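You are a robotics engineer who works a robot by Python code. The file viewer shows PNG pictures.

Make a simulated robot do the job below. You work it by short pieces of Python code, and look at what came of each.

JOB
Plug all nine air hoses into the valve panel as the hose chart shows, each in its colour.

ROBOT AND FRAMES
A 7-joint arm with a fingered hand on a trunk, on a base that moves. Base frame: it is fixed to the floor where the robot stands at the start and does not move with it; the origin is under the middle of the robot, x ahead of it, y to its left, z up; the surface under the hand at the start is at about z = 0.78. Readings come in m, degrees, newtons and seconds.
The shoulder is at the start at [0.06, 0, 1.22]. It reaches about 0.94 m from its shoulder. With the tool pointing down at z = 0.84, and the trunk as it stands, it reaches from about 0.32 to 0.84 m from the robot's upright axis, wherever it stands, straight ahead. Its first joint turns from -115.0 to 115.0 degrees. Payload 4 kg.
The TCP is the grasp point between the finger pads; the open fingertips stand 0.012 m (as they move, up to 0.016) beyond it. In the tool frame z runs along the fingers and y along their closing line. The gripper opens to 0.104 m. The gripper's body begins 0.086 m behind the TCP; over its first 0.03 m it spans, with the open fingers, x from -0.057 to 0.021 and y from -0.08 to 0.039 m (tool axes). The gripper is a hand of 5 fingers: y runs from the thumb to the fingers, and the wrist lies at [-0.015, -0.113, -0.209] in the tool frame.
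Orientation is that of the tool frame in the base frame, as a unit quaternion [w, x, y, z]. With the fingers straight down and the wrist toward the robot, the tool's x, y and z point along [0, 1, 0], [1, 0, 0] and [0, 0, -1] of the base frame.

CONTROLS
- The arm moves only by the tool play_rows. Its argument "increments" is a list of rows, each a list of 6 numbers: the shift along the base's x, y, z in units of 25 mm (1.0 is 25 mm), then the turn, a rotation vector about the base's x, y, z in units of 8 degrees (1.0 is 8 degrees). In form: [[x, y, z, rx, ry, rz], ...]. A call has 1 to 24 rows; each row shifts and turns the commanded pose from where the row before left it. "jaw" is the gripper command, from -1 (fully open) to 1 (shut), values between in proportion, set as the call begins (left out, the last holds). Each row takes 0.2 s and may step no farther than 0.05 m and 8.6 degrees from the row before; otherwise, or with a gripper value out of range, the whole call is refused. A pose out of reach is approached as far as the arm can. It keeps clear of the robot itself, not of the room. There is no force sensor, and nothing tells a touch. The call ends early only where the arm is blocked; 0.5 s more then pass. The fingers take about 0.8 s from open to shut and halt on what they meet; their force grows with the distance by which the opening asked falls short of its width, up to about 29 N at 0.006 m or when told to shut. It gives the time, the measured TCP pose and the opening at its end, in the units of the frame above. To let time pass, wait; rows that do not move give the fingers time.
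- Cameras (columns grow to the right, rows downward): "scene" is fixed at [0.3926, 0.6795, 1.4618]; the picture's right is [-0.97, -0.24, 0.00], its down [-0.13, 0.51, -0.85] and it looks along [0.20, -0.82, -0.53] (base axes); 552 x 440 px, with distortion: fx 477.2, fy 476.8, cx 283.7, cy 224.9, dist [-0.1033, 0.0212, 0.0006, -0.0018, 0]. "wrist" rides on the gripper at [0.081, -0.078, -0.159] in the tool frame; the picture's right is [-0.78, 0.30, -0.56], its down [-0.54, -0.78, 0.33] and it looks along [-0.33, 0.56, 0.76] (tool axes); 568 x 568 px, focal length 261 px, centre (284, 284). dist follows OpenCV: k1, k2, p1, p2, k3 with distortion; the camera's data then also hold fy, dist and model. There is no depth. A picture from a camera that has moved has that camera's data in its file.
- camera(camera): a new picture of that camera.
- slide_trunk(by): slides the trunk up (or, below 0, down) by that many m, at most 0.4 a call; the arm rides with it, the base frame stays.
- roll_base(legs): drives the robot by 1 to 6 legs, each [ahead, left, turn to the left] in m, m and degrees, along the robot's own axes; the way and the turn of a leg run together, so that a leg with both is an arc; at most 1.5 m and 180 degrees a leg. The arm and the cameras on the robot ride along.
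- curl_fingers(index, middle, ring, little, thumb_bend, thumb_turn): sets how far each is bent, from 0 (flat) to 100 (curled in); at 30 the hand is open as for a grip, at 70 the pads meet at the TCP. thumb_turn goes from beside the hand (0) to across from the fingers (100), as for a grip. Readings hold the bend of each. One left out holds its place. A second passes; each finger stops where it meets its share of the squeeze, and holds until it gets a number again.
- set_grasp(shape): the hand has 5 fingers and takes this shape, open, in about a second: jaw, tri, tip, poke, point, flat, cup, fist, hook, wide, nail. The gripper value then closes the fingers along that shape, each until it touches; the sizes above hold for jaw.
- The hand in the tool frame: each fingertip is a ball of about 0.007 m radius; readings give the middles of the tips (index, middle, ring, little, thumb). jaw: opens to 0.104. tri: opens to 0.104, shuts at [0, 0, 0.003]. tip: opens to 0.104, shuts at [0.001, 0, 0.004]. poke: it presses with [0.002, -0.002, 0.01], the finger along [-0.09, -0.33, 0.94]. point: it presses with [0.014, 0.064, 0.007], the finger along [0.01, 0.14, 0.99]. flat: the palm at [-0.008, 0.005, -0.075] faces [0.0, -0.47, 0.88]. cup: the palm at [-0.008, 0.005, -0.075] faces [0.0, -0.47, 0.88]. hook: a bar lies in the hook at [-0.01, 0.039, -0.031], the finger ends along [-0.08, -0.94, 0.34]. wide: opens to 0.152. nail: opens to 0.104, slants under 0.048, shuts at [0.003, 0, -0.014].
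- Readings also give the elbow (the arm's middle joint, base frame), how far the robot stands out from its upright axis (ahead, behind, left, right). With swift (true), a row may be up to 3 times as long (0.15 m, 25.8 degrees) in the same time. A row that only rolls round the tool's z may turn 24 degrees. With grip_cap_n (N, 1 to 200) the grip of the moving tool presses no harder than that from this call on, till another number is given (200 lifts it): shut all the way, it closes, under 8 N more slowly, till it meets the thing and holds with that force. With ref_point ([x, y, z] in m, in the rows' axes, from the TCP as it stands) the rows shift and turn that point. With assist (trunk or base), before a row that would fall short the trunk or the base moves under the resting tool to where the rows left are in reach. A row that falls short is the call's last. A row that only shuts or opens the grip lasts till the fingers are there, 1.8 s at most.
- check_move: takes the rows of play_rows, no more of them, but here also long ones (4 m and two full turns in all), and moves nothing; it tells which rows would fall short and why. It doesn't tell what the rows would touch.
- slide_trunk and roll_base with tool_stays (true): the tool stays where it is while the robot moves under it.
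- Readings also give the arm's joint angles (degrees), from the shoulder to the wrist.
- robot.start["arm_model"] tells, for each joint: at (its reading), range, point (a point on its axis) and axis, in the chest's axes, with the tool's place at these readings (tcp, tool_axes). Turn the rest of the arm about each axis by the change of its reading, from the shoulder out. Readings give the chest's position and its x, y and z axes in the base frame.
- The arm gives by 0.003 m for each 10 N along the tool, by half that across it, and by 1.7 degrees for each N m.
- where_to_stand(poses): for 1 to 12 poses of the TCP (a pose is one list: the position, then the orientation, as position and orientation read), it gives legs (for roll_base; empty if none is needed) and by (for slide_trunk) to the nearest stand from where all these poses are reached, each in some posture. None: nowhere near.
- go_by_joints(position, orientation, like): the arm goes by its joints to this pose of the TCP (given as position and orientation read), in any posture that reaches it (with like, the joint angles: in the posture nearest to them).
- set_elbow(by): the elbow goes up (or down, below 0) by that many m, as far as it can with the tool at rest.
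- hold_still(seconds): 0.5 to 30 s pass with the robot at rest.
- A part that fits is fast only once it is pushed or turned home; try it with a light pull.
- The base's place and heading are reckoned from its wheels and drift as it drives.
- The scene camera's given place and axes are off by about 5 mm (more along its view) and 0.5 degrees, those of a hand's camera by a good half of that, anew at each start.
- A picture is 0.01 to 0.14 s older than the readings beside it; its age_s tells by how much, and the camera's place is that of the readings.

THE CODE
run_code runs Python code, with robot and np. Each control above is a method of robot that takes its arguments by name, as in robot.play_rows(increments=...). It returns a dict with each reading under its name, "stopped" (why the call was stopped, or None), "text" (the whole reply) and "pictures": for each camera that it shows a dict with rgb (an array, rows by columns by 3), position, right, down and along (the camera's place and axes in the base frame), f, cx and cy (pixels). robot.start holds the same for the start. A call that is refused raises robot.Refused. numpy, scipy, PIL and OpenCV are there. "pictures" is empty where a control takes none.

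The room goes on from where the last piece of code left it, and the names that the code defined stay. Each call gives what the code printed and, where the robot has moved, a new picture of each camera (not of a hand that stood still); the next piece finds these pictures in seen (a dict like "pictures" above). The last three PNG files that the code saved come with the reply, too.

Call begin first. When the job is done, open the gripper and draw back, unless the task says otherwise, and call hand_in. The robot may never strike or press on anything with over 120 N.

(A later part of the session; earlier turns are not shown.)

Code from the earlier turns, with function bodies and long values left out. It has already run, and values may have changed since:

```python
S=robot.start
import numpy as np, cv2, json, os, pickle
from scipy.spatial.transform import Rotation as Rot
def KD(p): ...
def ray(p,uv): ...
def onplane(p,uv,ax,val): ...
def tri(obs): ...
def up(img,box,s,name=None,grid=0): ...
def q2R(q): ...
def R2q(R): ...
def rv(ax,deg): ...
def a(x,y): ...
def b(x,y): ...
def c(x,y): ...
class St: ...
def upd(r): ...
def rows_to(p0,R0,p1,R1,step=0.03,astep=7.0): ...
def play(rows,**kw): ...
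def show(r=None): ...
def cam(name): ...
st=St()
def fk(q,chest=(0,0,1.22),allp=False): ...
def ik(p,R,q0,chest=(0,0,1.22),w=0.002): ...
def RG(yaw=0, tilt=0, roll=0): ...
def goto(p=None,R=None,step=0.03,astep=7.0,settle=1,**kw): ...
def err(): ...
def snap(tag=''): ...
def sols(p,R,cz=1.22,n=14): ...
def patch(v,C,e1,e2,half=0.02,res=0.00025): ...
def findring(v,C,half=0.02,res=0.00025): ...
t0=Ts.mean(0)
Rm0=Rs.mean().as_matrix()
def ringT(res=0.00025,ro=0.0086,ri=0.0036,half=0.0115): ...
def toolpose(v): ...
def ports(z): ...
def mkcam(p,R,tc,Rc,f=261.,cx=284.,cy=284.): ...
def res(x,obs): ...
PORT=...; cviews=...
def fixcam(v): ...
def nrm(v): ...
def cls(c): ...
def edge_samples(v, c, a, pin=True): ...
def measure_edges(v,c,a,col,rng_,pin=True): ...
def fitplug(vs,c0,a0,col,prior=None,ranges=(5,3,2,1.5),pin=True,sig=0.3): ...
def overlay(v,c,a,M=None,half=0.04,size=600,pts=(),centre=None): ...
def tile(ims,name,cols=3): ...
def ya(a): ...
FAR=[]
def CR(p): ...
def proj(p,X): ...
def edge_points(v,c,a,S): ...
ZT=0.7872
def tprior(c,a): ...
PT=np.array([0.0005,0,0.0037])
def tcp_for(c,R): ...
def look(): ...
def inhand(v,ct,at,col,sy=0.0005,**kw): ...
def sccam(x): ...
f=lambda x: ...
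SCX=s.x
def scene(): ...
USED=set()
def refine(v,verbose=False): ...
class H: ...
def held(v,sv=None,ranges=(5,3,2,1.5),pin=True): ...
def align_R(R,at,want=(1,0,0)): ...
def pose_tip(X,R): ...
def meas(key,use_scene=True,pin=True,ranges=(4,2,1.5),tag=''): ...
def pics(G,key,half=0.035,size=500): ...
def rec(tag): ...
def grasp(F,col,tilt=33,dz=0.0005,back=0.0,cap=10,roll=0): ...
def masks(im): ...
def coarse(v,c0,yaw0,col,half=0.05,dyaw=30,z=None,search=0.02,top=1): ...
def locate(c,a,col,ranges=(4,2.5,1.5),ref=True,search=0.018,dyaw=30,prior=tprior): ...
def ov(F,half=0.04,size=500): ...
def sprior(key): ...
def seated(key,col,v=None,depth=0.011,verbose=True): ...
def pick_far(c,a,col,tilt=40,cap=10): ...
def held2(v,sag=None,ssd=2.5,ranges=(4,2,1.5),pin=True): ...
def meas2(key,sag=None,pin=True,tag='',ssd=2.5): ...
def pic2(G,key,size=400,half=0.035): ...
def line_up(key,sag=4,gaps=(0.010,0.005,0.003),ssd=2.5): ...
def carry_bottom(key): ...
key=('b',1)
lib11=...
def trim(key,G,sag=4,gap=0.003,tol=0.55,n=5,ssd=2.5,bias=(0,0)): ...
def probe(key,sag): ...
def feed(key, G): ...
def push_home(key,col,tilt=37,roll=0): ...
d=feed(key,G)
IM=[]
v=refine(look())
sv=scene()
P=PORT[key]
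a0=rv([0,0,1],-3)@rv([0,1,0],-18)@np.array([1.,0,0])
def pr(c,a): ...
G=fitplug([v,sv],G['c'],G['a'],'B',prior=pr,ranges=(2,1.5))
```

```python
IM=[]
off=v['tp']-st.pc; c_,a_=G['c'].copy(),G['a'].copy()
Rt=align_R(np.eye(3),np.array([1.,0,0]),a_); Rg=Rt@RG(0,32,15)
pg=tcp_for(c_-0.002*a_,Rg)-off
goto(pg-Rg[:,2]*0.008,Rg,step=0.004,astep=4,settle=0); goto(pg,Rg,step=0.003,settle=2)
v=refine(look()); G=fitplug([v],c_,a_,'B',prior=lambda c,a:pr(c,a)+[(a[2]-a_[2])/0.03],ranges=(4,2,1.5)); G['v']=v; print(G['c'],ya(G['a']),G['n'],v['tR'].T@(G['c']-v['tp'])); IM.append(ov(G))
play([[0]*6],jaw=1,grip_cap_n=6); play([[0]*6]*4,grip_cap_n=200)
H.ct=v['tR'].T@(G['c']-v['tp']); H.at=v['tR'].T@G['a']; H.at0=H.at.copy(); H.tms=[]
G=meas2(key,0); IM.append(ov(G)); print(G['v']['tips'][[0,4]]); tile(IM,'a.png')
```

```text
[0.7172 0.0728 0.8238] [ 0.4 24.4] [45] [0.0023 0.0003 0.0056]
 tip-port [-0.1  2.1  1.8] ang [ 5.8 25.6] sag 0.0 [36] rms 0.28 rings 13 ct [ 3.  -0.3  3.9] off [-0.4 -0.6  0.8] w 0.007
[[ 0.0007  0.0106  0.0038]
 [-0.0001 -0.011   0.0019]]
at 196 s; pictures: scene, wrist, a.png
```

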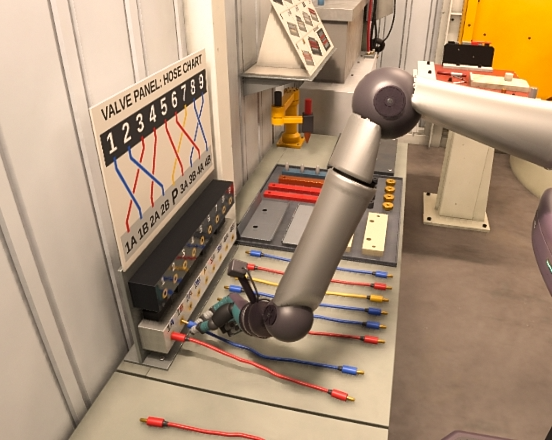

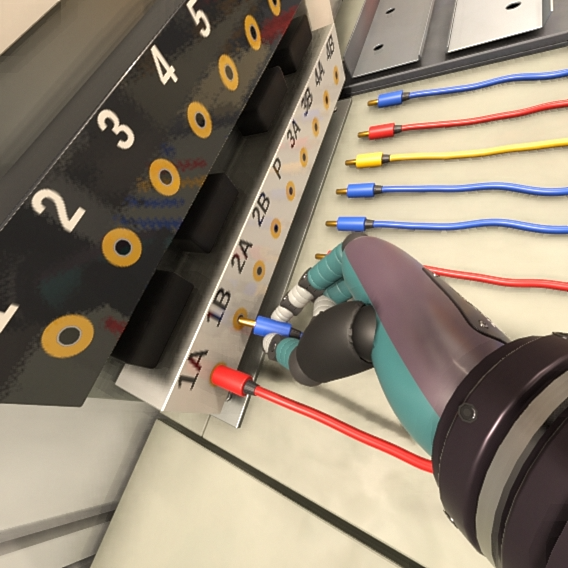

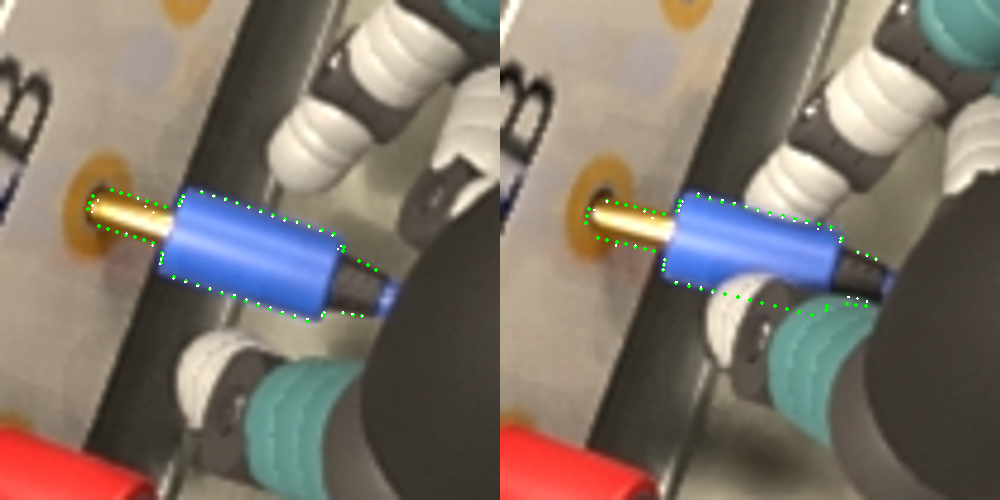

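```python
lib12=r'''
def held3(v,sv,sag=None,ssd=3.0,ranges=(4,2,1.5),pin=True):
    R,p=v['tR'],v['tp']; tm=H.tm
    def pr(c,a):
        c_=R.T@(c-p); a_=R.T@a; d=tm-c_; d=d-(d@a_)*a_
        out=[d[1]/0.0004,np.linalg.norm(d-[0,d[1],0])/0.004]
        if sag is not None: out.append((np.degrees(np.arctan2(H.at0[2],H.at0[0])-np.arctan2(a_[2],a_[0]))-sag)/ssd)
        return out
    G=fitplug([v],p+R@H.ct,R@H.at,H.col,prior=pr,ranges=ranges,pin=pin); w0=(G['tip'].copy(),ya(G['a']))
    if sv is not None: G=fitplug([v,sv],G['c'],G['a'],H.col,prior=pr,ranges=(1.5,1.5),pin=pin)
    G['ct']=R.T@(G['c']-p); G['at']=R.T@G['a']; G['v']=v; G['sv']=sv; G['w0']=w0
    G['sag']=np.degrees(np.arctan2(H.at0[2],H.at0[0])-np.arctan2(G['at'][2],G['at'][0])); return G
def meas3(key,sag=None,ssd=3.0,tag='',ranges=(4,2,1.5)):
    v=refine(look()); sv=scene(); H.tms.append((v['tips'][0]+v['tips'][4])/2); H.tm=np.mean(H.tms[-3:],0)
    G=held3(v,sv,sag,ssd,ranges=ranges); G['d']=(G['tip']-PORT[key])*1000; G['off']=v['tp']-st.pc
    G['ok']=G['n'][0]>=28 and st.r['grip_width']>0.0025
    print(tag,'tip-port',G['d'].round(1),'ang',ya(G['a']),'| wrist only',((G['w0'][0]-PORT[key])*1000).round(1),G['w0'][1],'sag %.1f'%G['sag'],G['n'],'rms %.2f'%G['rms'],'rings',v['nring'],'ct',(G['ct']*1000).round(1),'w',st.r['grip_width'])
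    if G['ok']: H.ct,H.at=G['ct'],G['at']
    return G
def aim(key,G,gap,gain=1.0,want=(1,0,0)):
    Ri=align_R(np.eye(3),G['a'],want); Ri=Rot.from_rotvec(Rot.from_matrix(Ri).as_rotvec()*gain).as_matrix()
    goto(PORT[key]+[-gap,0,0]-Ri@(G['tip']-st.pc),Ri@st.Rc,step=0.004,astep=3,settle=3)
'''
open('lib12.py','w').write(lib12); exec(lib12)
IM=[]
goto(st.pc+[-0.008,0,0],step=0.003); G=meas3(key,0); IM+=pics(G,key,size=400)
aim(key,G,0.012); G=meas3(key,3); IM+=pics(G,key,size=400)
aim(key,G,0.010,0.7); G=meas3(key,3); IM+=pics(G,key,size=400)
tile(IM[0::2]+IM[1::2],'a.png',3)
```

```text
tip-port [-8.   2.1  1.6] ang [ 5.4 25.3] | wrist only [-8.1  2.1  1.8] [ 5.4 25.7] sag -0.1 [42, 31] rms 0.26 rings 13 ct [ 3.2 -0.2  3.9] w 0.0069
 tip-port [-12.4  -1.2  -1.2] ang [-1.2  0.5] | wrist only [-12.5  -1.2  -1.3] [-1.3 -0.1] sag 0.3 [45, 27] rms 0.19 rings 9 ct [2.7 0.1 4.5] w 0.0069
 tip-port [-10.2  -0.6   0.3] ang [-2.  -0.2] | wrist only [-10.2  -0.7  -0.5] [-2.1 -1.7] sag 0.5 [44, 29] rms 0.21 rings 9 ct [3.1 0.  4.5] w 0.0069
at 201 s; pictures: scene, wrist, a.png
```

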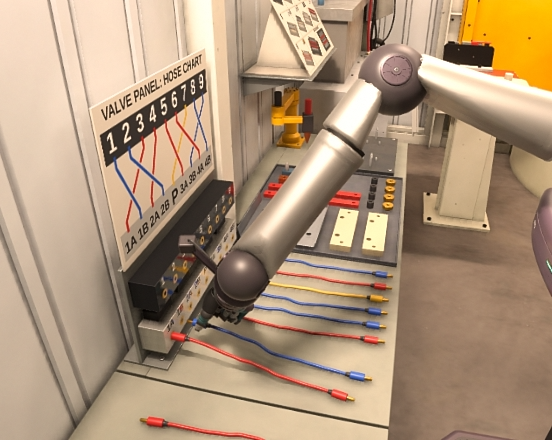

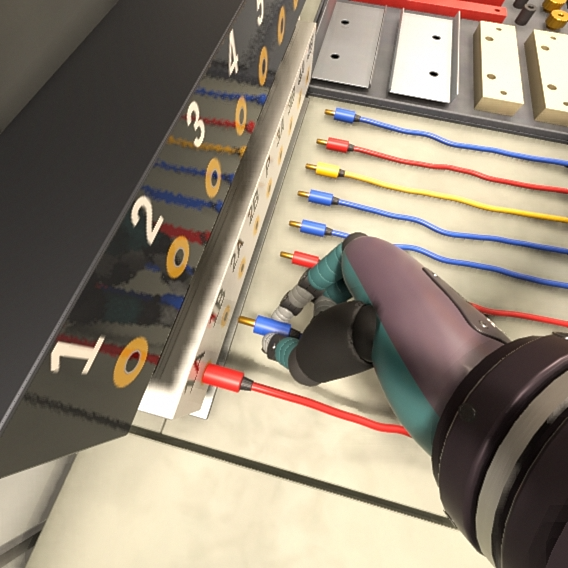

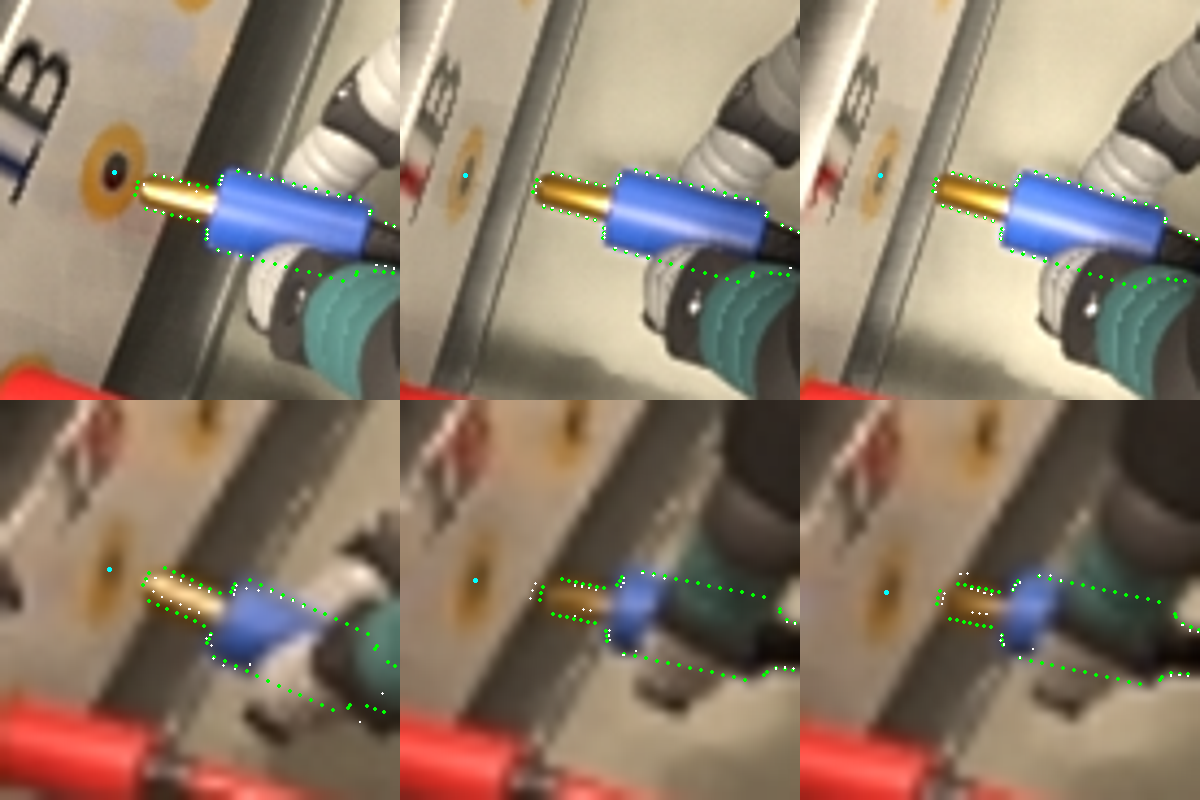

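```python
IM=[]
G['tip'][2]-=0.0003
aim(key,G,0.006,0.5); G=meas3(key,0.5); IM+=pics(G,key,size=400)[:1]
x0=st.pc[0]-G['d'][0]*1e-3; y_,z_=st.pc[1]-G['d'][1]*0.8e-3,st.pc[2]-G['d'][2]*0.5e-3
goto([x0-0.003,y_,z_],step=0.002,settle=1)
for dx in (0.002,0.0045,0.008):
    goto([x0+dx,y_,z_],step=0.0012,settle=2); P_=probe(key,0.5); IM.append(pic2(P_,key))
    if P_['d'][0]<dx*1000-2.5: break
tile(IM,'a.png',4)
```

```text
tip-port [-5.3  0.2  1.1] ang [-0.5  2.3] | wrist only [-5.2  0.5  2.8] [0.1 4.7] sag 2.6 [44, 28] rms 0.20 rings 7 ct [ 3.5 -0.2  4.1] w 0.0069
  feed: tip-port [ 2.1 -0.  -0.3] ang [-0.9 -0.6] [28] rings 3 ct [ 3.3 -0.1  4.4] off [-0.3 -0.5  0.3] w 0.0069
  feed: tip-port [ 3.3 -0.1 -0.9] ang [-0.7  0.1] [27] rings 2 ct [ 3.  -0.   4.3] off [-1.3 -0.7 -0.5] w 0.0069
  feed: tip-port [ 4.9 -0.1 -0.6] ang [-0.3  0.4] [27] rings 2 ct [ 2.6 -0.   4. ] off [-2.8 -0.8 -0.4] w 0.0069
at 207 s; pictures: scene, wrist, a.png
```

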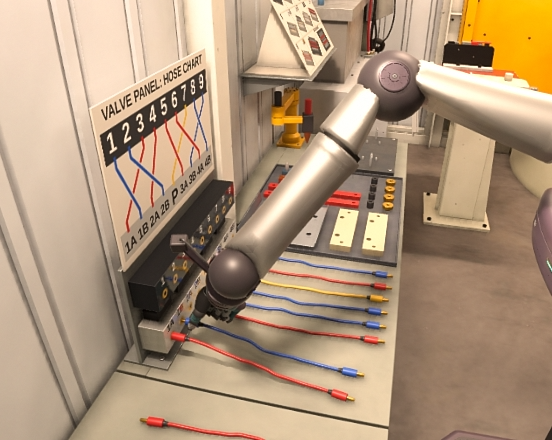

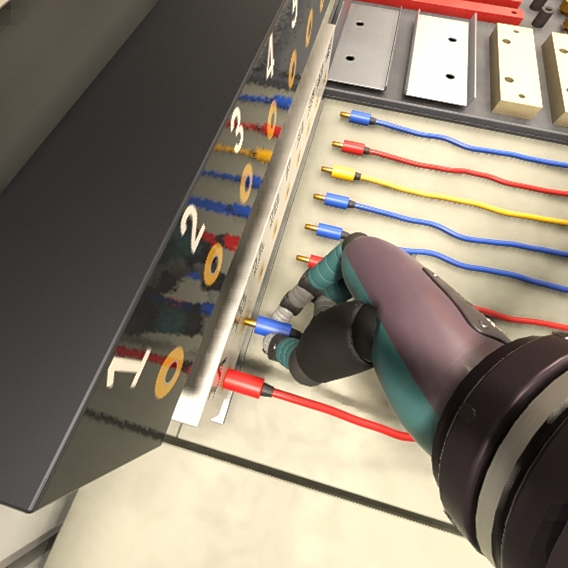

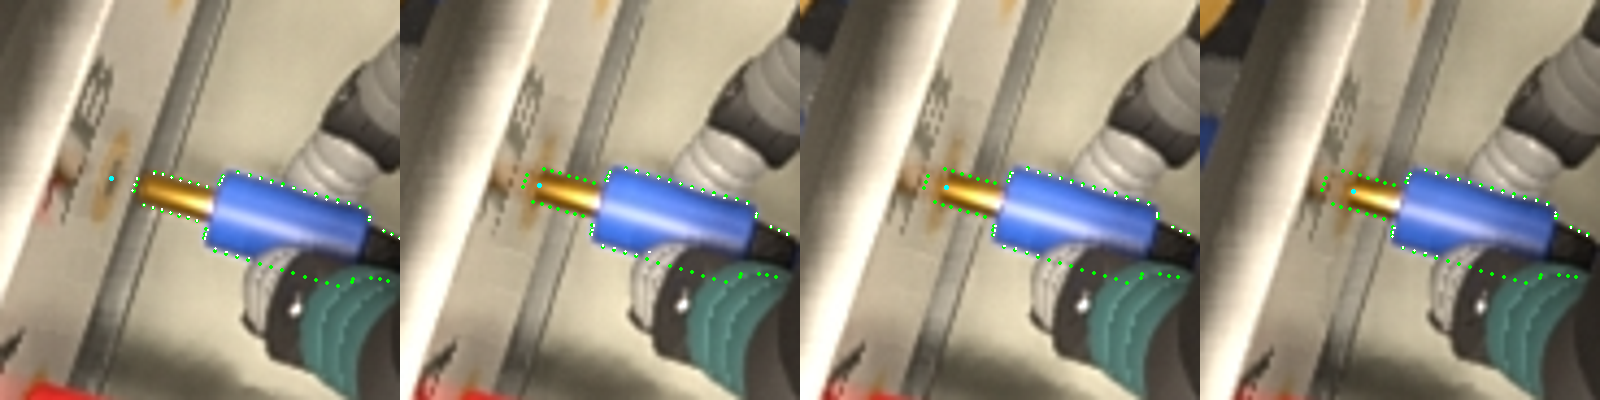

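```python
IM=[]
for dx in (0.011,0.014,0.017,0.019,0.021):
    goto([x0+dx,y_,z_],step=0.0012,settle=2); P_=probe(key,0.5); IM.append(pic2(P_,key)); H.ct=P_['ct'] if P_['n'][0]>20 else H.ct
    if P_['d'][0]>13 or st.r['grip_width']<0.003: break
tile(IM,'a.png',5)
```

```text
feed: tip-port [ 7.8 -0.1 -0.9] ang [-0.3  0.5] [27] rings 2 ct [2.3 0.1 4. ] off [-2.6 -0.9 -0.6] w 0.0069
  feed: tip-port [ 9.3  0.2 -0.8] ang [-0.6  0.2] [27] rings 0 ct [1.9 0.1 3.5] off [-3.5 -0.4 -0.5] w 0.0069
  feed: tip-port [11.6  0.4 -0.7] ang [-0.4  0.2] [27] rings 0 ct [ 2.  -0.   3.3] off [-4.1 -0.2 -0.8] w 0.0069
  feed: tip-port [13.5 -0.2 -1.1] ang [-0.7  0.1] [23] rings 1 ct [1.7 0.2 3.7] off [-4.2 -0.7 -0.5] w 0.007
at 212 s; pictures: scene, wrist, a.png
```

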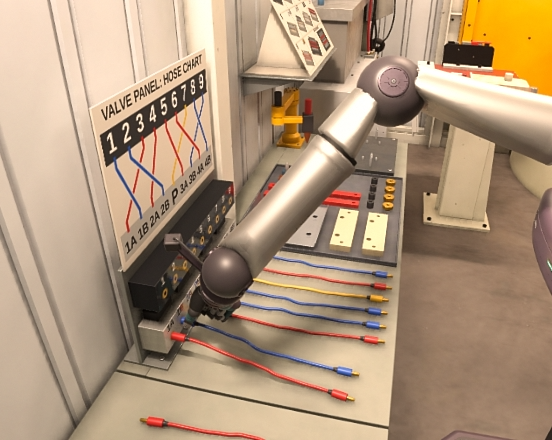

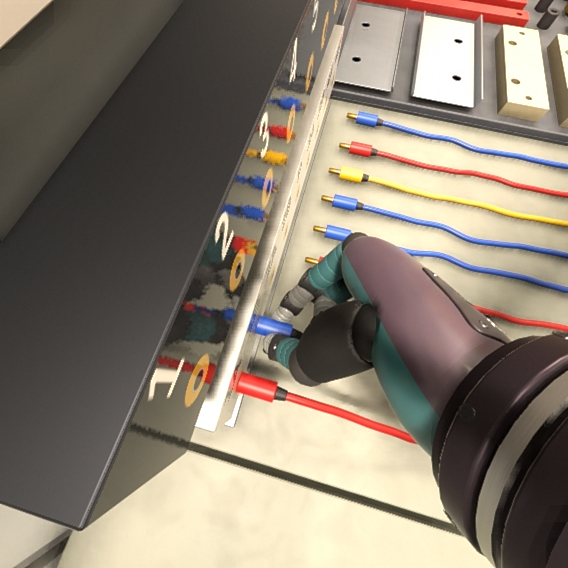

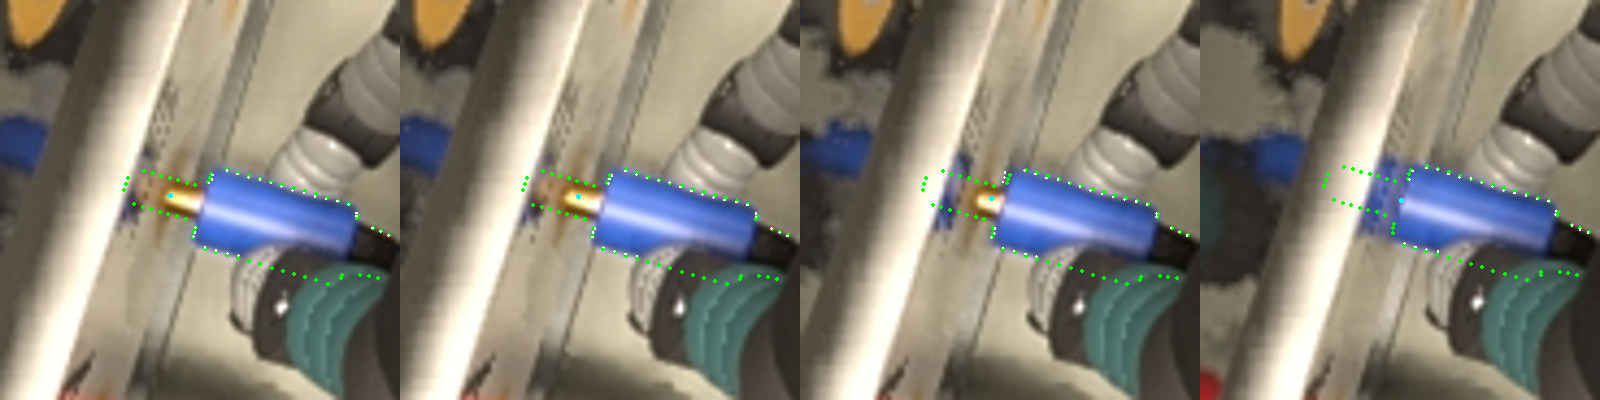

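```python
lib13=r'''
def toolpose(v):
    Rt=CR(v)@Rm0.T; pt=v['position']-Rt@t0
    R=Rot.from_matrix([Rt,v['Rm']]).mean().as_matrix(); pm=(pt+v['pm'])/2
    if np.linalg.norm(pm-v['pc'])<0.0018 and not LOAD[0]: return (2*pm+v['pc'])/3,R
    return pm,R
LOAD=[False]
def pull_release(key,col):
    LOAD[0]=True
    v=look(); xn=v['tp'][0]
    goto([xn-0.0045,st.pc[1],st.pc[2]],step=0.002,settle=2)
    print('pull:',end=' '); G=seated(key,col,depth=0.014); IM.append(ov(G,0.03,400))
    goto([xn-0.001,st.pc[1],st.pc[2]],step=0.002,settle=0)
    play([[0]*6]*3,jaw=0.54); LOAD[0]=False
    goto(st.pc-st.Rc[:,2]*0.022+[-0.006,0,0],step=0.008,settle=2)
    USED.add(key); print('free:',end=' '); G=seated(key,col,depth=0.014); IM.append(ov(G,0.03,400))
    return G['depth']>13 and G['n'][0]>22
'''
open('lib13.py','w').write(lib13); exec(lib13)
IM=[]
print(pull_release(key,'B')); tile(IM,'a.png')
```

```text
pull: depth 13.8 ang [-1.9  0.3] [23] rms 0.15 rings 2 tool-cmd [ 2.7 -0.2  0.1] ct [ 4.6 -0.3  5.1] w 0.0069
free: depth 14.1 ang [ 0.2 -0.1] [40] rms 0.16 rings 4 tool-cmd [-1.  -0.8  0.6] ct [10.  -0.3 30.8] w 0.027
True
at 217 s; pictures: scene, wrist, a.png
```

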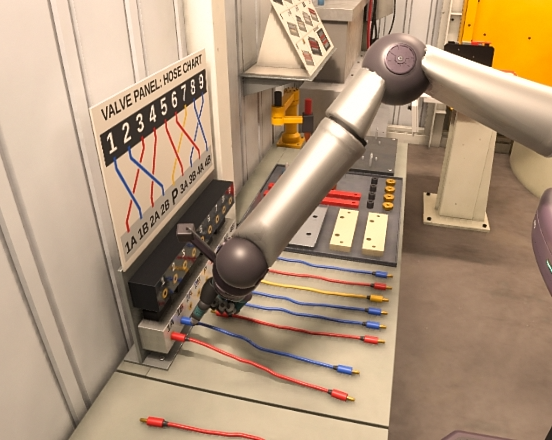

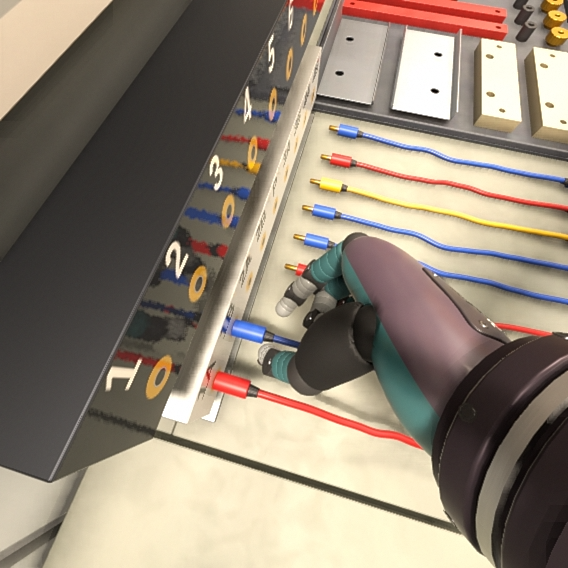

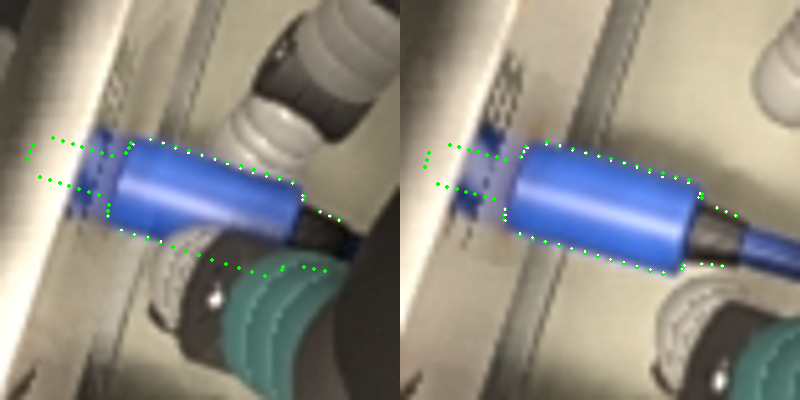

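```python
goto(st.pc+[-0.03,0,0.04],step=0.015,settle=0)
goto([0.66,0.19,0.90],RG(0,33),jaw=0.76,settle=0)
def touch_test(tilt,roll,xy=(0.675,0.195),zc=-0.0015):
    Rg=RG(0,tilt,roll)
    goto(tcp_for([xy[0],xy[1],ZT+0.008],Rg),Rg,step=0.012,settle=2); v0=refine(look()); o0=v0['tp']-st.pc
    goto(tcp_for([xy[0],xy[1],ZT+zc],Rg),Rg,step=0.003,settle=3); v=refine(look()); o=v['tp']-st.pc
    T=(v['tp']+v['tips'][[0,4]]@v['tR'].T)[:,2]-ZT
    print(tilt,roll,'rings',v0['nring'],v['nring'],'free off %.1f'%(o0[2]*1e3),'pressed off %.1f'%(o[2]*1e3),'PT height %.1f'%(((v['tp']+v['tR']@PT)[2]-ZT)*1e3),'tips',(T*1e3).round(1),st.r['grip_width'])
    goto(st.pc+[0,0,0.01],step=0.01,settle=0)
for tl,ro in [(33,0),(40,0),(46,0),(20,0),(40,8),(40,-8)]: touch_test(tl,ro)
```

```text
33 0 rings 2 1 free off 0.5 pressed off 3.8 PT height 2.3 tips [2.  3.7] 0.0122
40 0 rings 4 3 free off -0.1 pressed off 3.7 PT height 2.2 tips [2.4 2. ] 0.0109
46 0 rings 5 4 free off 0.1 pressed off 3.1 PT height 1.6 tips [2.5 3.7] 0.0145
20 0 rings 0 0 free off -0.1 pressed off 3.6 PT height 2.1 tips [1.7 3. ] 0.0119
40 8 rings 2 1 free off -0.2 pressed off 4.7 PT height 3.2 tips [1.1 5.9] 0.0122
40 -8 rings 4 3 free off -0.2 pressed off 4.3 PT height 2.8 tips [3.9 3. ] 0.0141
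at 243 s; pictures: scene, wrist
```

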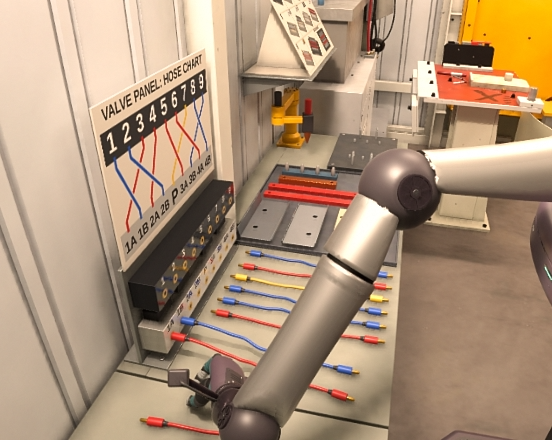

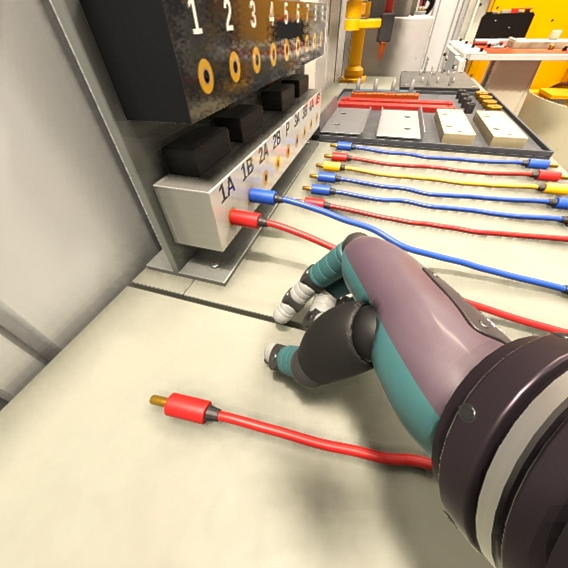

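```python
goto(st.pc+[0,0,0.03],RG(0,33),settle=0)
goto([0.685,0.26,0.83],RG(0,33))
r=upd(robot.set_grasp(shape='nail')); r=play([[0]*6]*4,jaw=0.48); print(r['fingertips'],r['grip_width'])
IM=[]
F=locate([0.71,0.26,ZT],[1,0,0],'R',search=0.03); IM.append(ov(F,size=450))
PTN=np.array([0.0025,-0.0008,-0.0138])
Rg=RG(ya(F['a'])[0],33); p=F['c']-Rg@PTN-F['off']*[1,1,0]
goto(p+[0,0,0.02],Rg,step=0.01,settle=0); goto(p+[0,0,-0.001],Rg,step=0.004,settle=3)
c_,a_=F['c'],F['a']
def rec(tag):
    v=refine(look()); G=fitplug([v],c_,a_,'R',prior=tprior,ranges=(4,2,1.5)); G['v']=v
    print(tag,st.r['grip_width'],v['tips'][0],v['tips'][4],'tip heights',(((v['tp']+v['tips'][[0,4]]@v['tR'].T)[:,2]-ZT)*1e3).round(1),'plug',(v['tR'].T@(G['c']-v['tp'])*1000).round(1),'err',((v['tp']-st.pc)*1000).round(1))
    IM.append(ov(G,size=450)); return G
rec('down')
play([[0]*6],jaw=1,grip_cap_n=5); play([[0]*6]*2); G=rec('5N')
sv=scene(); IM.append(overlay(sv,c_,None,half=0.06,size=450))
tile(IM,'a.png',4)
```

```text
[[0.0017, 0.0214, -0.0143], [-0.0082, -0.0043, -0.0473], [-0.025, -0.0074, -0.0558], [-0.0364, -0.008, -0.0618], [0.0023, -0.0212, -0.0149]] 0.0272
locate 0.96 [0.7096 0.2613 0.7871] [ 4.9 -0.1] [56] 0.18 off [-2.3 -1.2 -0.4]
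down 0.0272 [ 0.0017  0.0214 -0.0143] [ 0.0023 -0.0212 -0.0149] tip heights [1.7 2.3] plug [  0.1  -0.4 -13.4] err [-1.4 -0.1  2.6]
5N 0.0081 [ 0.0036  0.0099 -0.0136] [ 0.0026 -0.0141 -0.0155] tip heights [-0.2  0.8] plug [  1.6  -1.  -15.1] err [-0.6 -0.1  0.4]
at 255 s; pictures: scene, wrist, a.png
```

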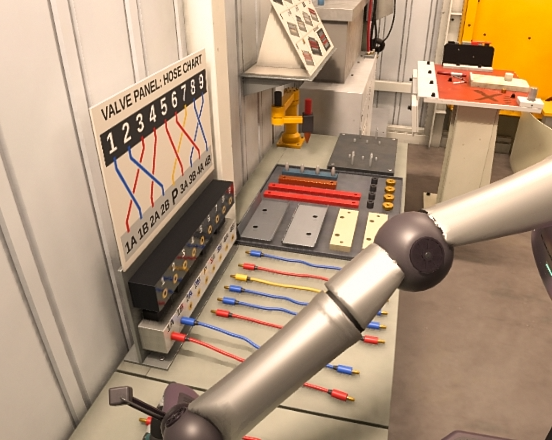

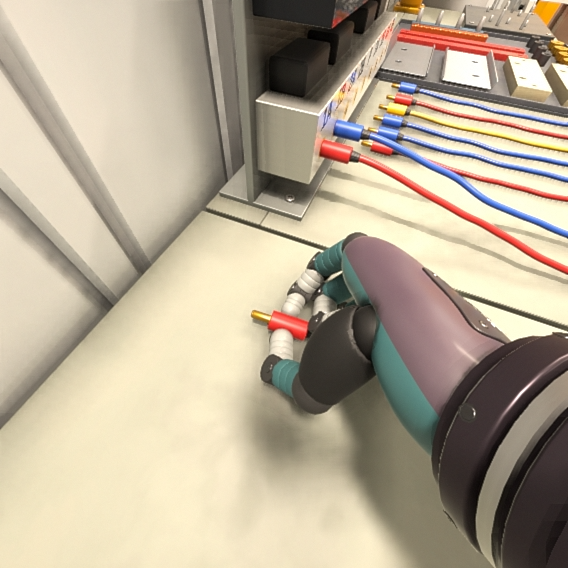

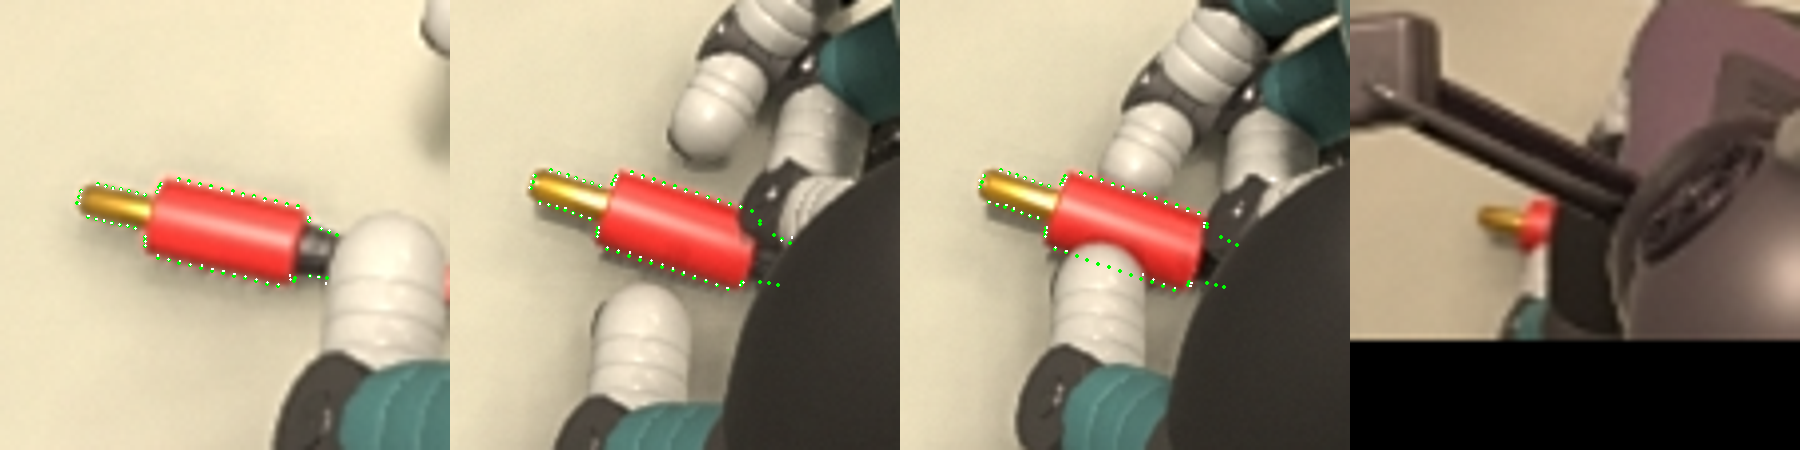

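```python
IM=[]
H.col='R'; H.ct=G['v']['tR'].T@(G['c']-G['v']['tp']); H.at=G['v']['tR'].T@G['a']; H.at0=H.at.copy(); H.tms=[]
key=('b',0)
play([[0]*6]*4,grip_cap_n=200); G=meas2(key,0,tag='full'); IM.append(ov(G,size=450)); print(G['v']['tips'][[0,4]].ravel())
goto(st.pc+[0,0,0.012],step=0.006,settle=2); G=meas2(key,0,tag='lift',ssd=5); IM.append(ov(G,size=450)); print(G['v']['tips'][[0,4]].ravel())
if G['ok']:
    goto(st.pc+[-0.01,-0.02,0.13],RG(5,33,15),step=0.012,settle=2); H.tms=[]; G=meas3(key,0,tag='high',ssd=5); IM+=pics(G,key,size=450); print(G['v']['tips'][[0,4]].ravel())
tile(IM,'a.png',4)
```

```text
full tip-port [ -4.1 151.  -44.4] ang [5.3 3. ] sag 2.7 [44] rms 0.19 rings 0 ct [  2.6  -2.1 -17.4] off [-0.4 -0.   0.2] w 0.0058
[ 0.004   0.0085 -0.0143  0.0033 -0.0134 -0.0155]
lift tip-port [ -4.3 150.9 -34.4] ang [6.7 3. ] sag 2.8 [44] rms 0.19 rings 0 ct [  2.   -1.9 -16.7] off [-0.5 -0.4 -0.9] w 0.0058
[ 0.003   0.0098 -0.0129  0.0033 -0.0128 -0.0158]
high tip-port [-14.5 128.4  96.6] ang [8.8 7.1] | wrist only [-14.4 128.3  96. ] [8.8 7.2] sag 5.9 [45, 23] rms 0.21 rings 0 ct [  2.3  -1.4 -15.9] w 0.0059
[ 0.005   0.0087 -0.0132  0.0033 -0.0128 -0.0158]
at 261 s; pictures: scene, wrist, a.png
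```

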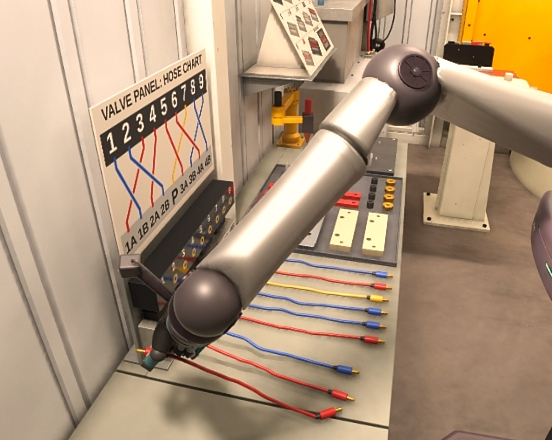

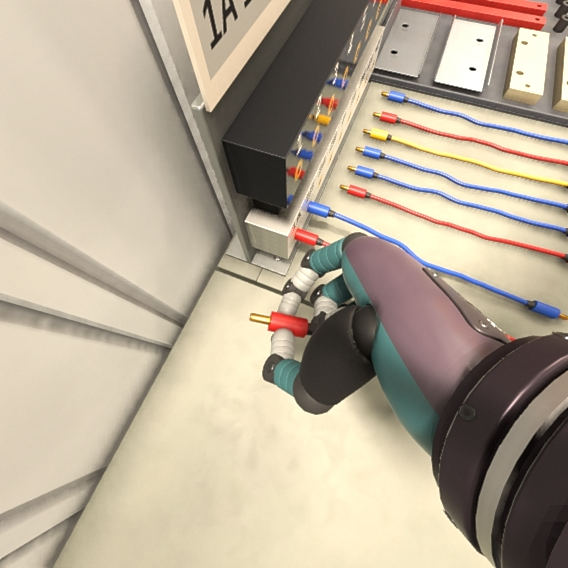

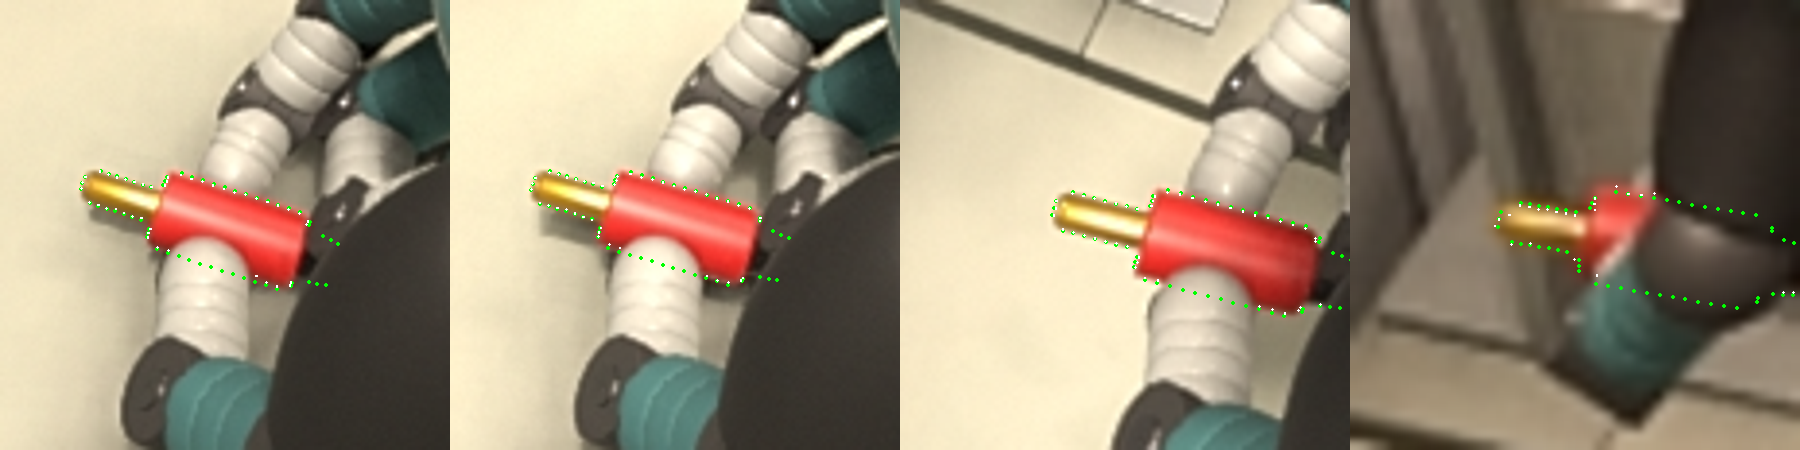

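```python
lib14=r'''
PTN=np.array([0.0025,-0.0008,-0.0138])
def tcpn(c,R): return np.array(c)-R@PTN
def put_down(c,yaw,tilt=33):
    Rg=RG(yaw,tilt); c=np.array([c[0],c[1],ZT])
    goto(c+[0,0,0.03]-Rg@H.ct,Rg,step=0.012,settle=0)
    goto(c+[0,0,0.0012]-Rg@H.ct,Rg,step=0.005,settle=2)
    play([[0]*6]*4,jaw=0.52)
    goto(st.pc+[0,0,0.035],step=0.01,settle=0)
def nail_grasp(F,col,tilt=33,back=0.002,roll=0,dz=-0.001):
    c,a=F['c'],nrm(F['a']*[1,1,0]); Rg=RG(ya(a)[0],tilt,roll)
    p=tcpn(c-back*a,Rg)-F['off']*[1,1,0]
    goto(p+[0,0,0.018],Rg,step=0.01,settle=0,jaw=0.55); goto(p+[0,0,dz],Rg,step=0.005,settle=2); e=err()[0]
    play([[0]*6],jaw=1,grip_cap_n=5); play([[0]*6]*1); play([[0]*6]*4,grip_cap_n=200)
    H.col=col; H.ct=np.array([0.002,-0.0015,-0.0158])+back*(Rg.T@a); H.at=Rg.T@a; H.at0=H.at.copy(); H.tms=[]
    goto(st.pc+[0,0,0.014],step=0.007,settle=2)
    v=look(); H.tm=(v['tips'][0]+v['tips'][4])/2; G=held2(v,2,4,ranges=(5,3,1.5))
    G['ok']=G['n'][0]>=28 and st.r['grip_width']>0.003
    print('grasp: touch',e,'w',st.r['grip_width'],'ct',(G['ct']*1000).round(1),'ang',ya(G['a']),G['n'],round(G['rms'],2),'tips',v['tips'][0]*1000,v['tips'][4]*1000)
    if G['ok']: H.ct,H.at=G['ct'],G['at']
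    return G
def pick_nail(c,a,col,tilt=33,zs=0.89,search=0.02,**kw):
    a=nrm(a); Rg=RG(ya(a)[0],tilt); p=tcpn(np.array(c)-0.015*a+[0,0,0.03],Rg)
    if np.linalg.norm((p-st.pc)[:2])>0.02:
        goto([min(st.pc[0],0.70),st.pc[1],max(st.pc[2],zs)],step=0.015,settle=0)
        goto([p[0],p[1],zs],Rg,jaw=0.55,settle=0)
    goto(p,Rg,step=0.015,settle=3,jaw=0.55)
    F=locate(c,a,col,search=search); IM.append(ov(F,size=400))
    if not F['ok']: return None
    G=nail_grasp(F,col,tilt,**kw); IM.append(ov(G,size=400))
    return G if G['ok'] else None
def to_bottom(key,roll=25,tilt=33):
    Ri=align_R(RG(0,tilt,roll),H.at); p1=pose_tip(PORT[key]+[-0.018,0,0],Ri)
    goto([min(st.pc[0],p1[0]+0.002),st.pc[1],p1[2]],step=0.012,settle=0)
    goto(p1,Ri,step=0.01,astep=5,settle=3)
def line_up3(key,sag=3,ssd=3,gap=0.009):
    H.tms=[]; G=meas3(key,sag,ssd,tag='A')
    if not G['ok']: IM.extend(pics(G,key,size=400)); return None
    aim(key,G,0.012,0.8); G=meas3(key,sag,ssd,tag='B')
    if not G['ok']: IM.extend(pics(G,key,size=400)); return None
    for i in range(4):
        ang=np.degrees(np.arccos(G['a'][0])); aim(key,G,gap,0.6 if ang>2.5 else 0); G=meas3(key,G['sag'],2.0,tag='C%d'%i)
        if not G['ok']: break
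        if abs(G['d'][1])<0.7 and abs(G['d'][2])<0.9 and np.degrees(np.arccos(G['a'][0]))<4: break
    IM.extend(pics(G,key,size=400))
    return G if G['ok'] else None
def insert(key,G,bias=(0,0),last=0.023):
    x0=st.pc[0]-G['d'][0]*1e-3; y_=st.pc[1]-G['d'][1]*0.8e-3+bias[0]; z_=st.pc[2]-G['d'][2]*0.7e-3+bias[1]; sag=G['sag']; H.ins=(x0,y_,z_)
    goto([x0-0.003,y_,z_],step=0.002,settle=1); LOAD[0]=True
    try:
        for dx,need in ((0.004,1.0),(0.008,2.5),(0.013,6.0),(0.018,8),(0.0205,8),(last,8)):
            goto([x0+dx,y_,z_],step=0.0015,settle=2); P=probe(key,sag); good=P['n'][0]>=18 and st.r['grip_width']>0.0025
            if good: H.ct,H.at=P['ct'],P['at']
            if not good: IM.append(pic2(P,key)); print('UNSURE'); return None
            if P['d'][0]<need:
                IM.append(pic2(P,key)); print('BLOCKED')
                if P['d'][0]<2.5: goto([x0-0.008,y_,z_],step=0.003,settle=3)
                return None
            if P['d'][0]>13.0: IM.append(pic2(P,key)); return P
        IM.append(pic2(P,key)); print('NOT HOME'); return None
    finally: LOAD[0]=False
'''
open('lib14.py','w').write(lib14); exec(lib14)
IM=[]
put_down([0.70,0.26],3)
key=('b',2)
G=pick_nail(FAR[3]['c'],FAR[3]['a'],'R')
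if G:
    to_bottom(key); G=line_up3(key)
tile(IM,'a.png',4)
```

```text
locate 0.91 [ 0.6924 -0.0129  0.7871] [-1.5 -0.1] [49] 0.13 off [-0.4  0.4 -0.8]
grasp: touch [-0.1  0.2  9.8] w 0.0059 ct [  5.1  -0.8 -14.9] ang [8.9 3.7] [47] 0.23 tips [  6.1  10.4 -13.1] [  2.1 -12.2 -15.7]
A tip-port [-18.6  -1.4  -1.4] ang [-3.6  1.6] | wrist only [-18.7  -1.4  -1.3] [-3.6 -3. ] sag 7.8 [50, 17] rms 0.20 rings 2 ct [  4.3  -0.6 -14.4] w 0.0059
B tip-port [-12.1   0.3   2.2] ang [-1.2  2.5] | wrist only [-12.1   0.3   1.2] [-1.3 -3.6] sag 9.6 [48, 19] rms 0.19 rings 2 ct [  4.6  -1.  -15.1] w 0.0059
C0 tip-port [-8.8  0.9  1.8] ang [-0.6  3.5] | wrist only [-8.7  0.9  1.3] [-0.6  1.4] sag 12.1 [47, 17] rms 0.21 rings 0 ct [  5.1  -1.7 -16.6] w 0.0059
C1 tip-port [-9.7  0.4  0.3] ang [0.1 2.3] | wrist only [-9.6  0.4  1.5] [0.1 1.9] sag 12.6 [42, 14] rms 0.21 rings 0 ct [  4.9  -1.6 -16.3] w 0.0059
at 291 s; pictures: scene, wrist, a.png
```

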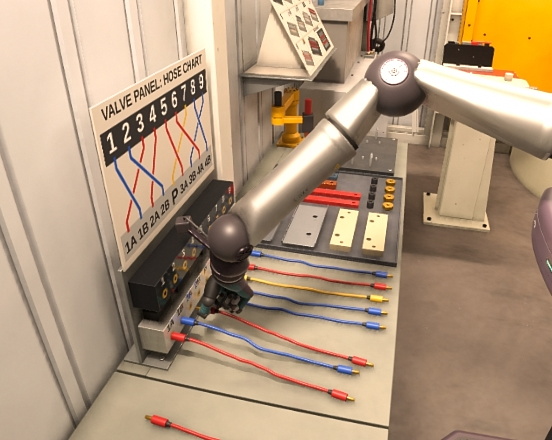

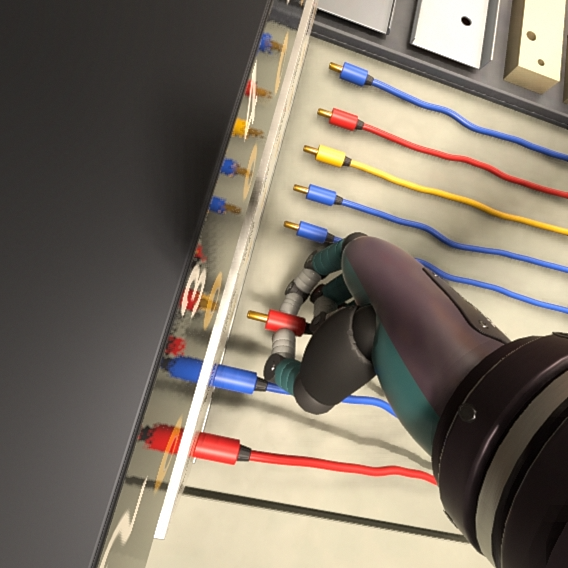

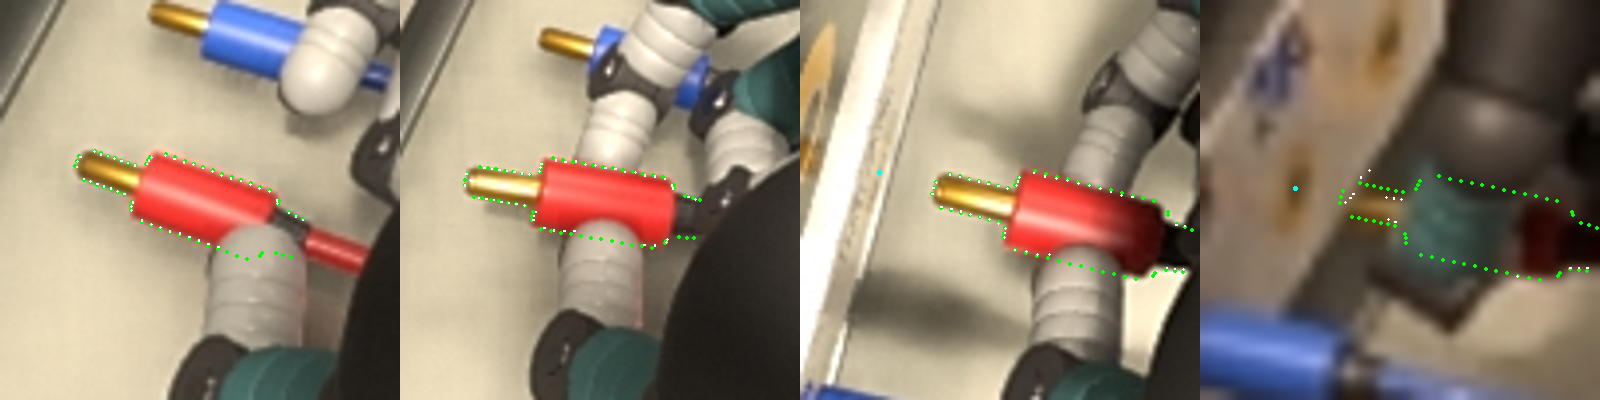

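```python
print('cam',G['v']['position'],'tilt',np.degrees(np.arcsin(st.Rc[0,2])))
sc1=sccam(SCX); sc1['rgb']=S['pictures']['scene']['rgb']
w0=dict(S['pictures']['wrist']); 
print('block top front-left',tri([(cviews[4],(30,236)),(cviews[11],(577-568,134))]), tri([(cviews[3],(59,282)),(cviews[11],(9,134)),(cviews[13],(63,373))]))
print('chart TL',tri([(sc1,a(38,272)),(w0,b(590,24))]) if False else tri([(sc1,(80+38/4-.5,40+272/4-.5)),(w0,(190+590/4-.5,80+24/4-.5))]))
print('chart BL',tri([(sc1,(80+175/4-.5,40+925/4-.5)),(w0,(190+217/4-.5,80+490/4-.5))]))
# centroid-based ring check in the scene camera
def brass(im): im=im.astype(np.float32); return (im[...,0]-im[...,2])/(im.sum(-1)+30)
avg=np.mean([cam('scene')['rgb'].astype(np.float32) for _ in range(4)],0)
for nm,img in (('start',sc1['rgb']),('now',avg)):
    v_=sccam(SCX); v_['rgb']=img; out=[]
    for key_,C in PORT.items():
        im,uv=patch(v_,C,[0,-1,0],[0,0,-1],0.016,0.0005); f=brass(im); g=np.arange(-32,33)*0.5; A,B=np.meshgrid(g,g); r=np.hypot(A,B)
        base=np.median(f[(r>13)&(r<16)]); w=np.clip(f-base-0.02,0,None)*(r<13)
        out.append('%s%d(%.1f,%.1f)'%(key_[0],key_[1]+1,-(w*A).sum()/w.sum(),-(w*B).sum()/w.sum()))
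    print(nm,' '.join(out))
v_=sccam(SCX); v_['rgb']=avg.astype(np.uint8)
tile([overlay(v_,G['c'],G['a'],half=0.05,size=800,pts=[PORT[key]]),overlay(v_,G['c'],None,half=0.05,size=800)],'a.png')
```

```text
cam [0.7293 0.0353 1.0137] tilt 22.32103839710126
block top front-left (array([0.7416, 0.1418, 0.9693]), [array([-0.5, -0.3]), array([0.2, 0.3])]) (array([0.7416, 0.1416, 0.9698]), [array([-0.5, -0.4]), array([-0.2, -0.4]), array([0.8, 0.9])])
chart TL (array([0.787 , 0.1492, 1.267 ]), [array([0.2, 0.4]), array([ 0.4, -0.4])])
chart BL (array([0.7867, 0.1525, 1.0041]), [array([-1.2, -1.3]), array([-0.9,  1.1])])
start t1(1.5,-1.0) t2(-0.9,0.2) t3(2.0,-1.9) t4(3.2,-5.1) t5(-0.9,1.4) t6(0.0,-0.5) t7(-0.1,0.2) t8(-0.4,-0.7) t9(-0.8,-1.7) b1(-0.1,0.5) b2(0.2,-0.4) b3(0.6,-0.3) b4(0.2,-0.6) b5(-0.8,-0.2) b6(-0.2,-0.4) b7(-0.3,-0.4) b8(0.3,-0.6) b9(-0.3,-0.5)
code46:16: RuntimeWarning: invalid value encountered in scalar divide
  out.append('%s%d(%.1f,%.1f)'%(key_[0],key_[1]+1,-(w*A).sum()/w.sum(),-(w*B).sum()/w.sum()))
now t1(-0.3,0.5) t2(0.2,0.4) t3(1.8,-2.0) t4(3.5,-5.8) t5(3.4,-1.0) t6(0.3,6.6) t7(-2.3,5.7) t8(-0.3,-0.8) t9(-0.7,-1.8) b1(-1.4,-1.9) b2(8.3,-5.1) b3(0.6,-0.4) b4(1.7,-1.5) b5(-1.8,-3.2) b6(5.5,-3.2) b7(3.8,-4.4) b8(nan,nan) b9(nan,nan)
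at 291 s; pictures: a.png
```

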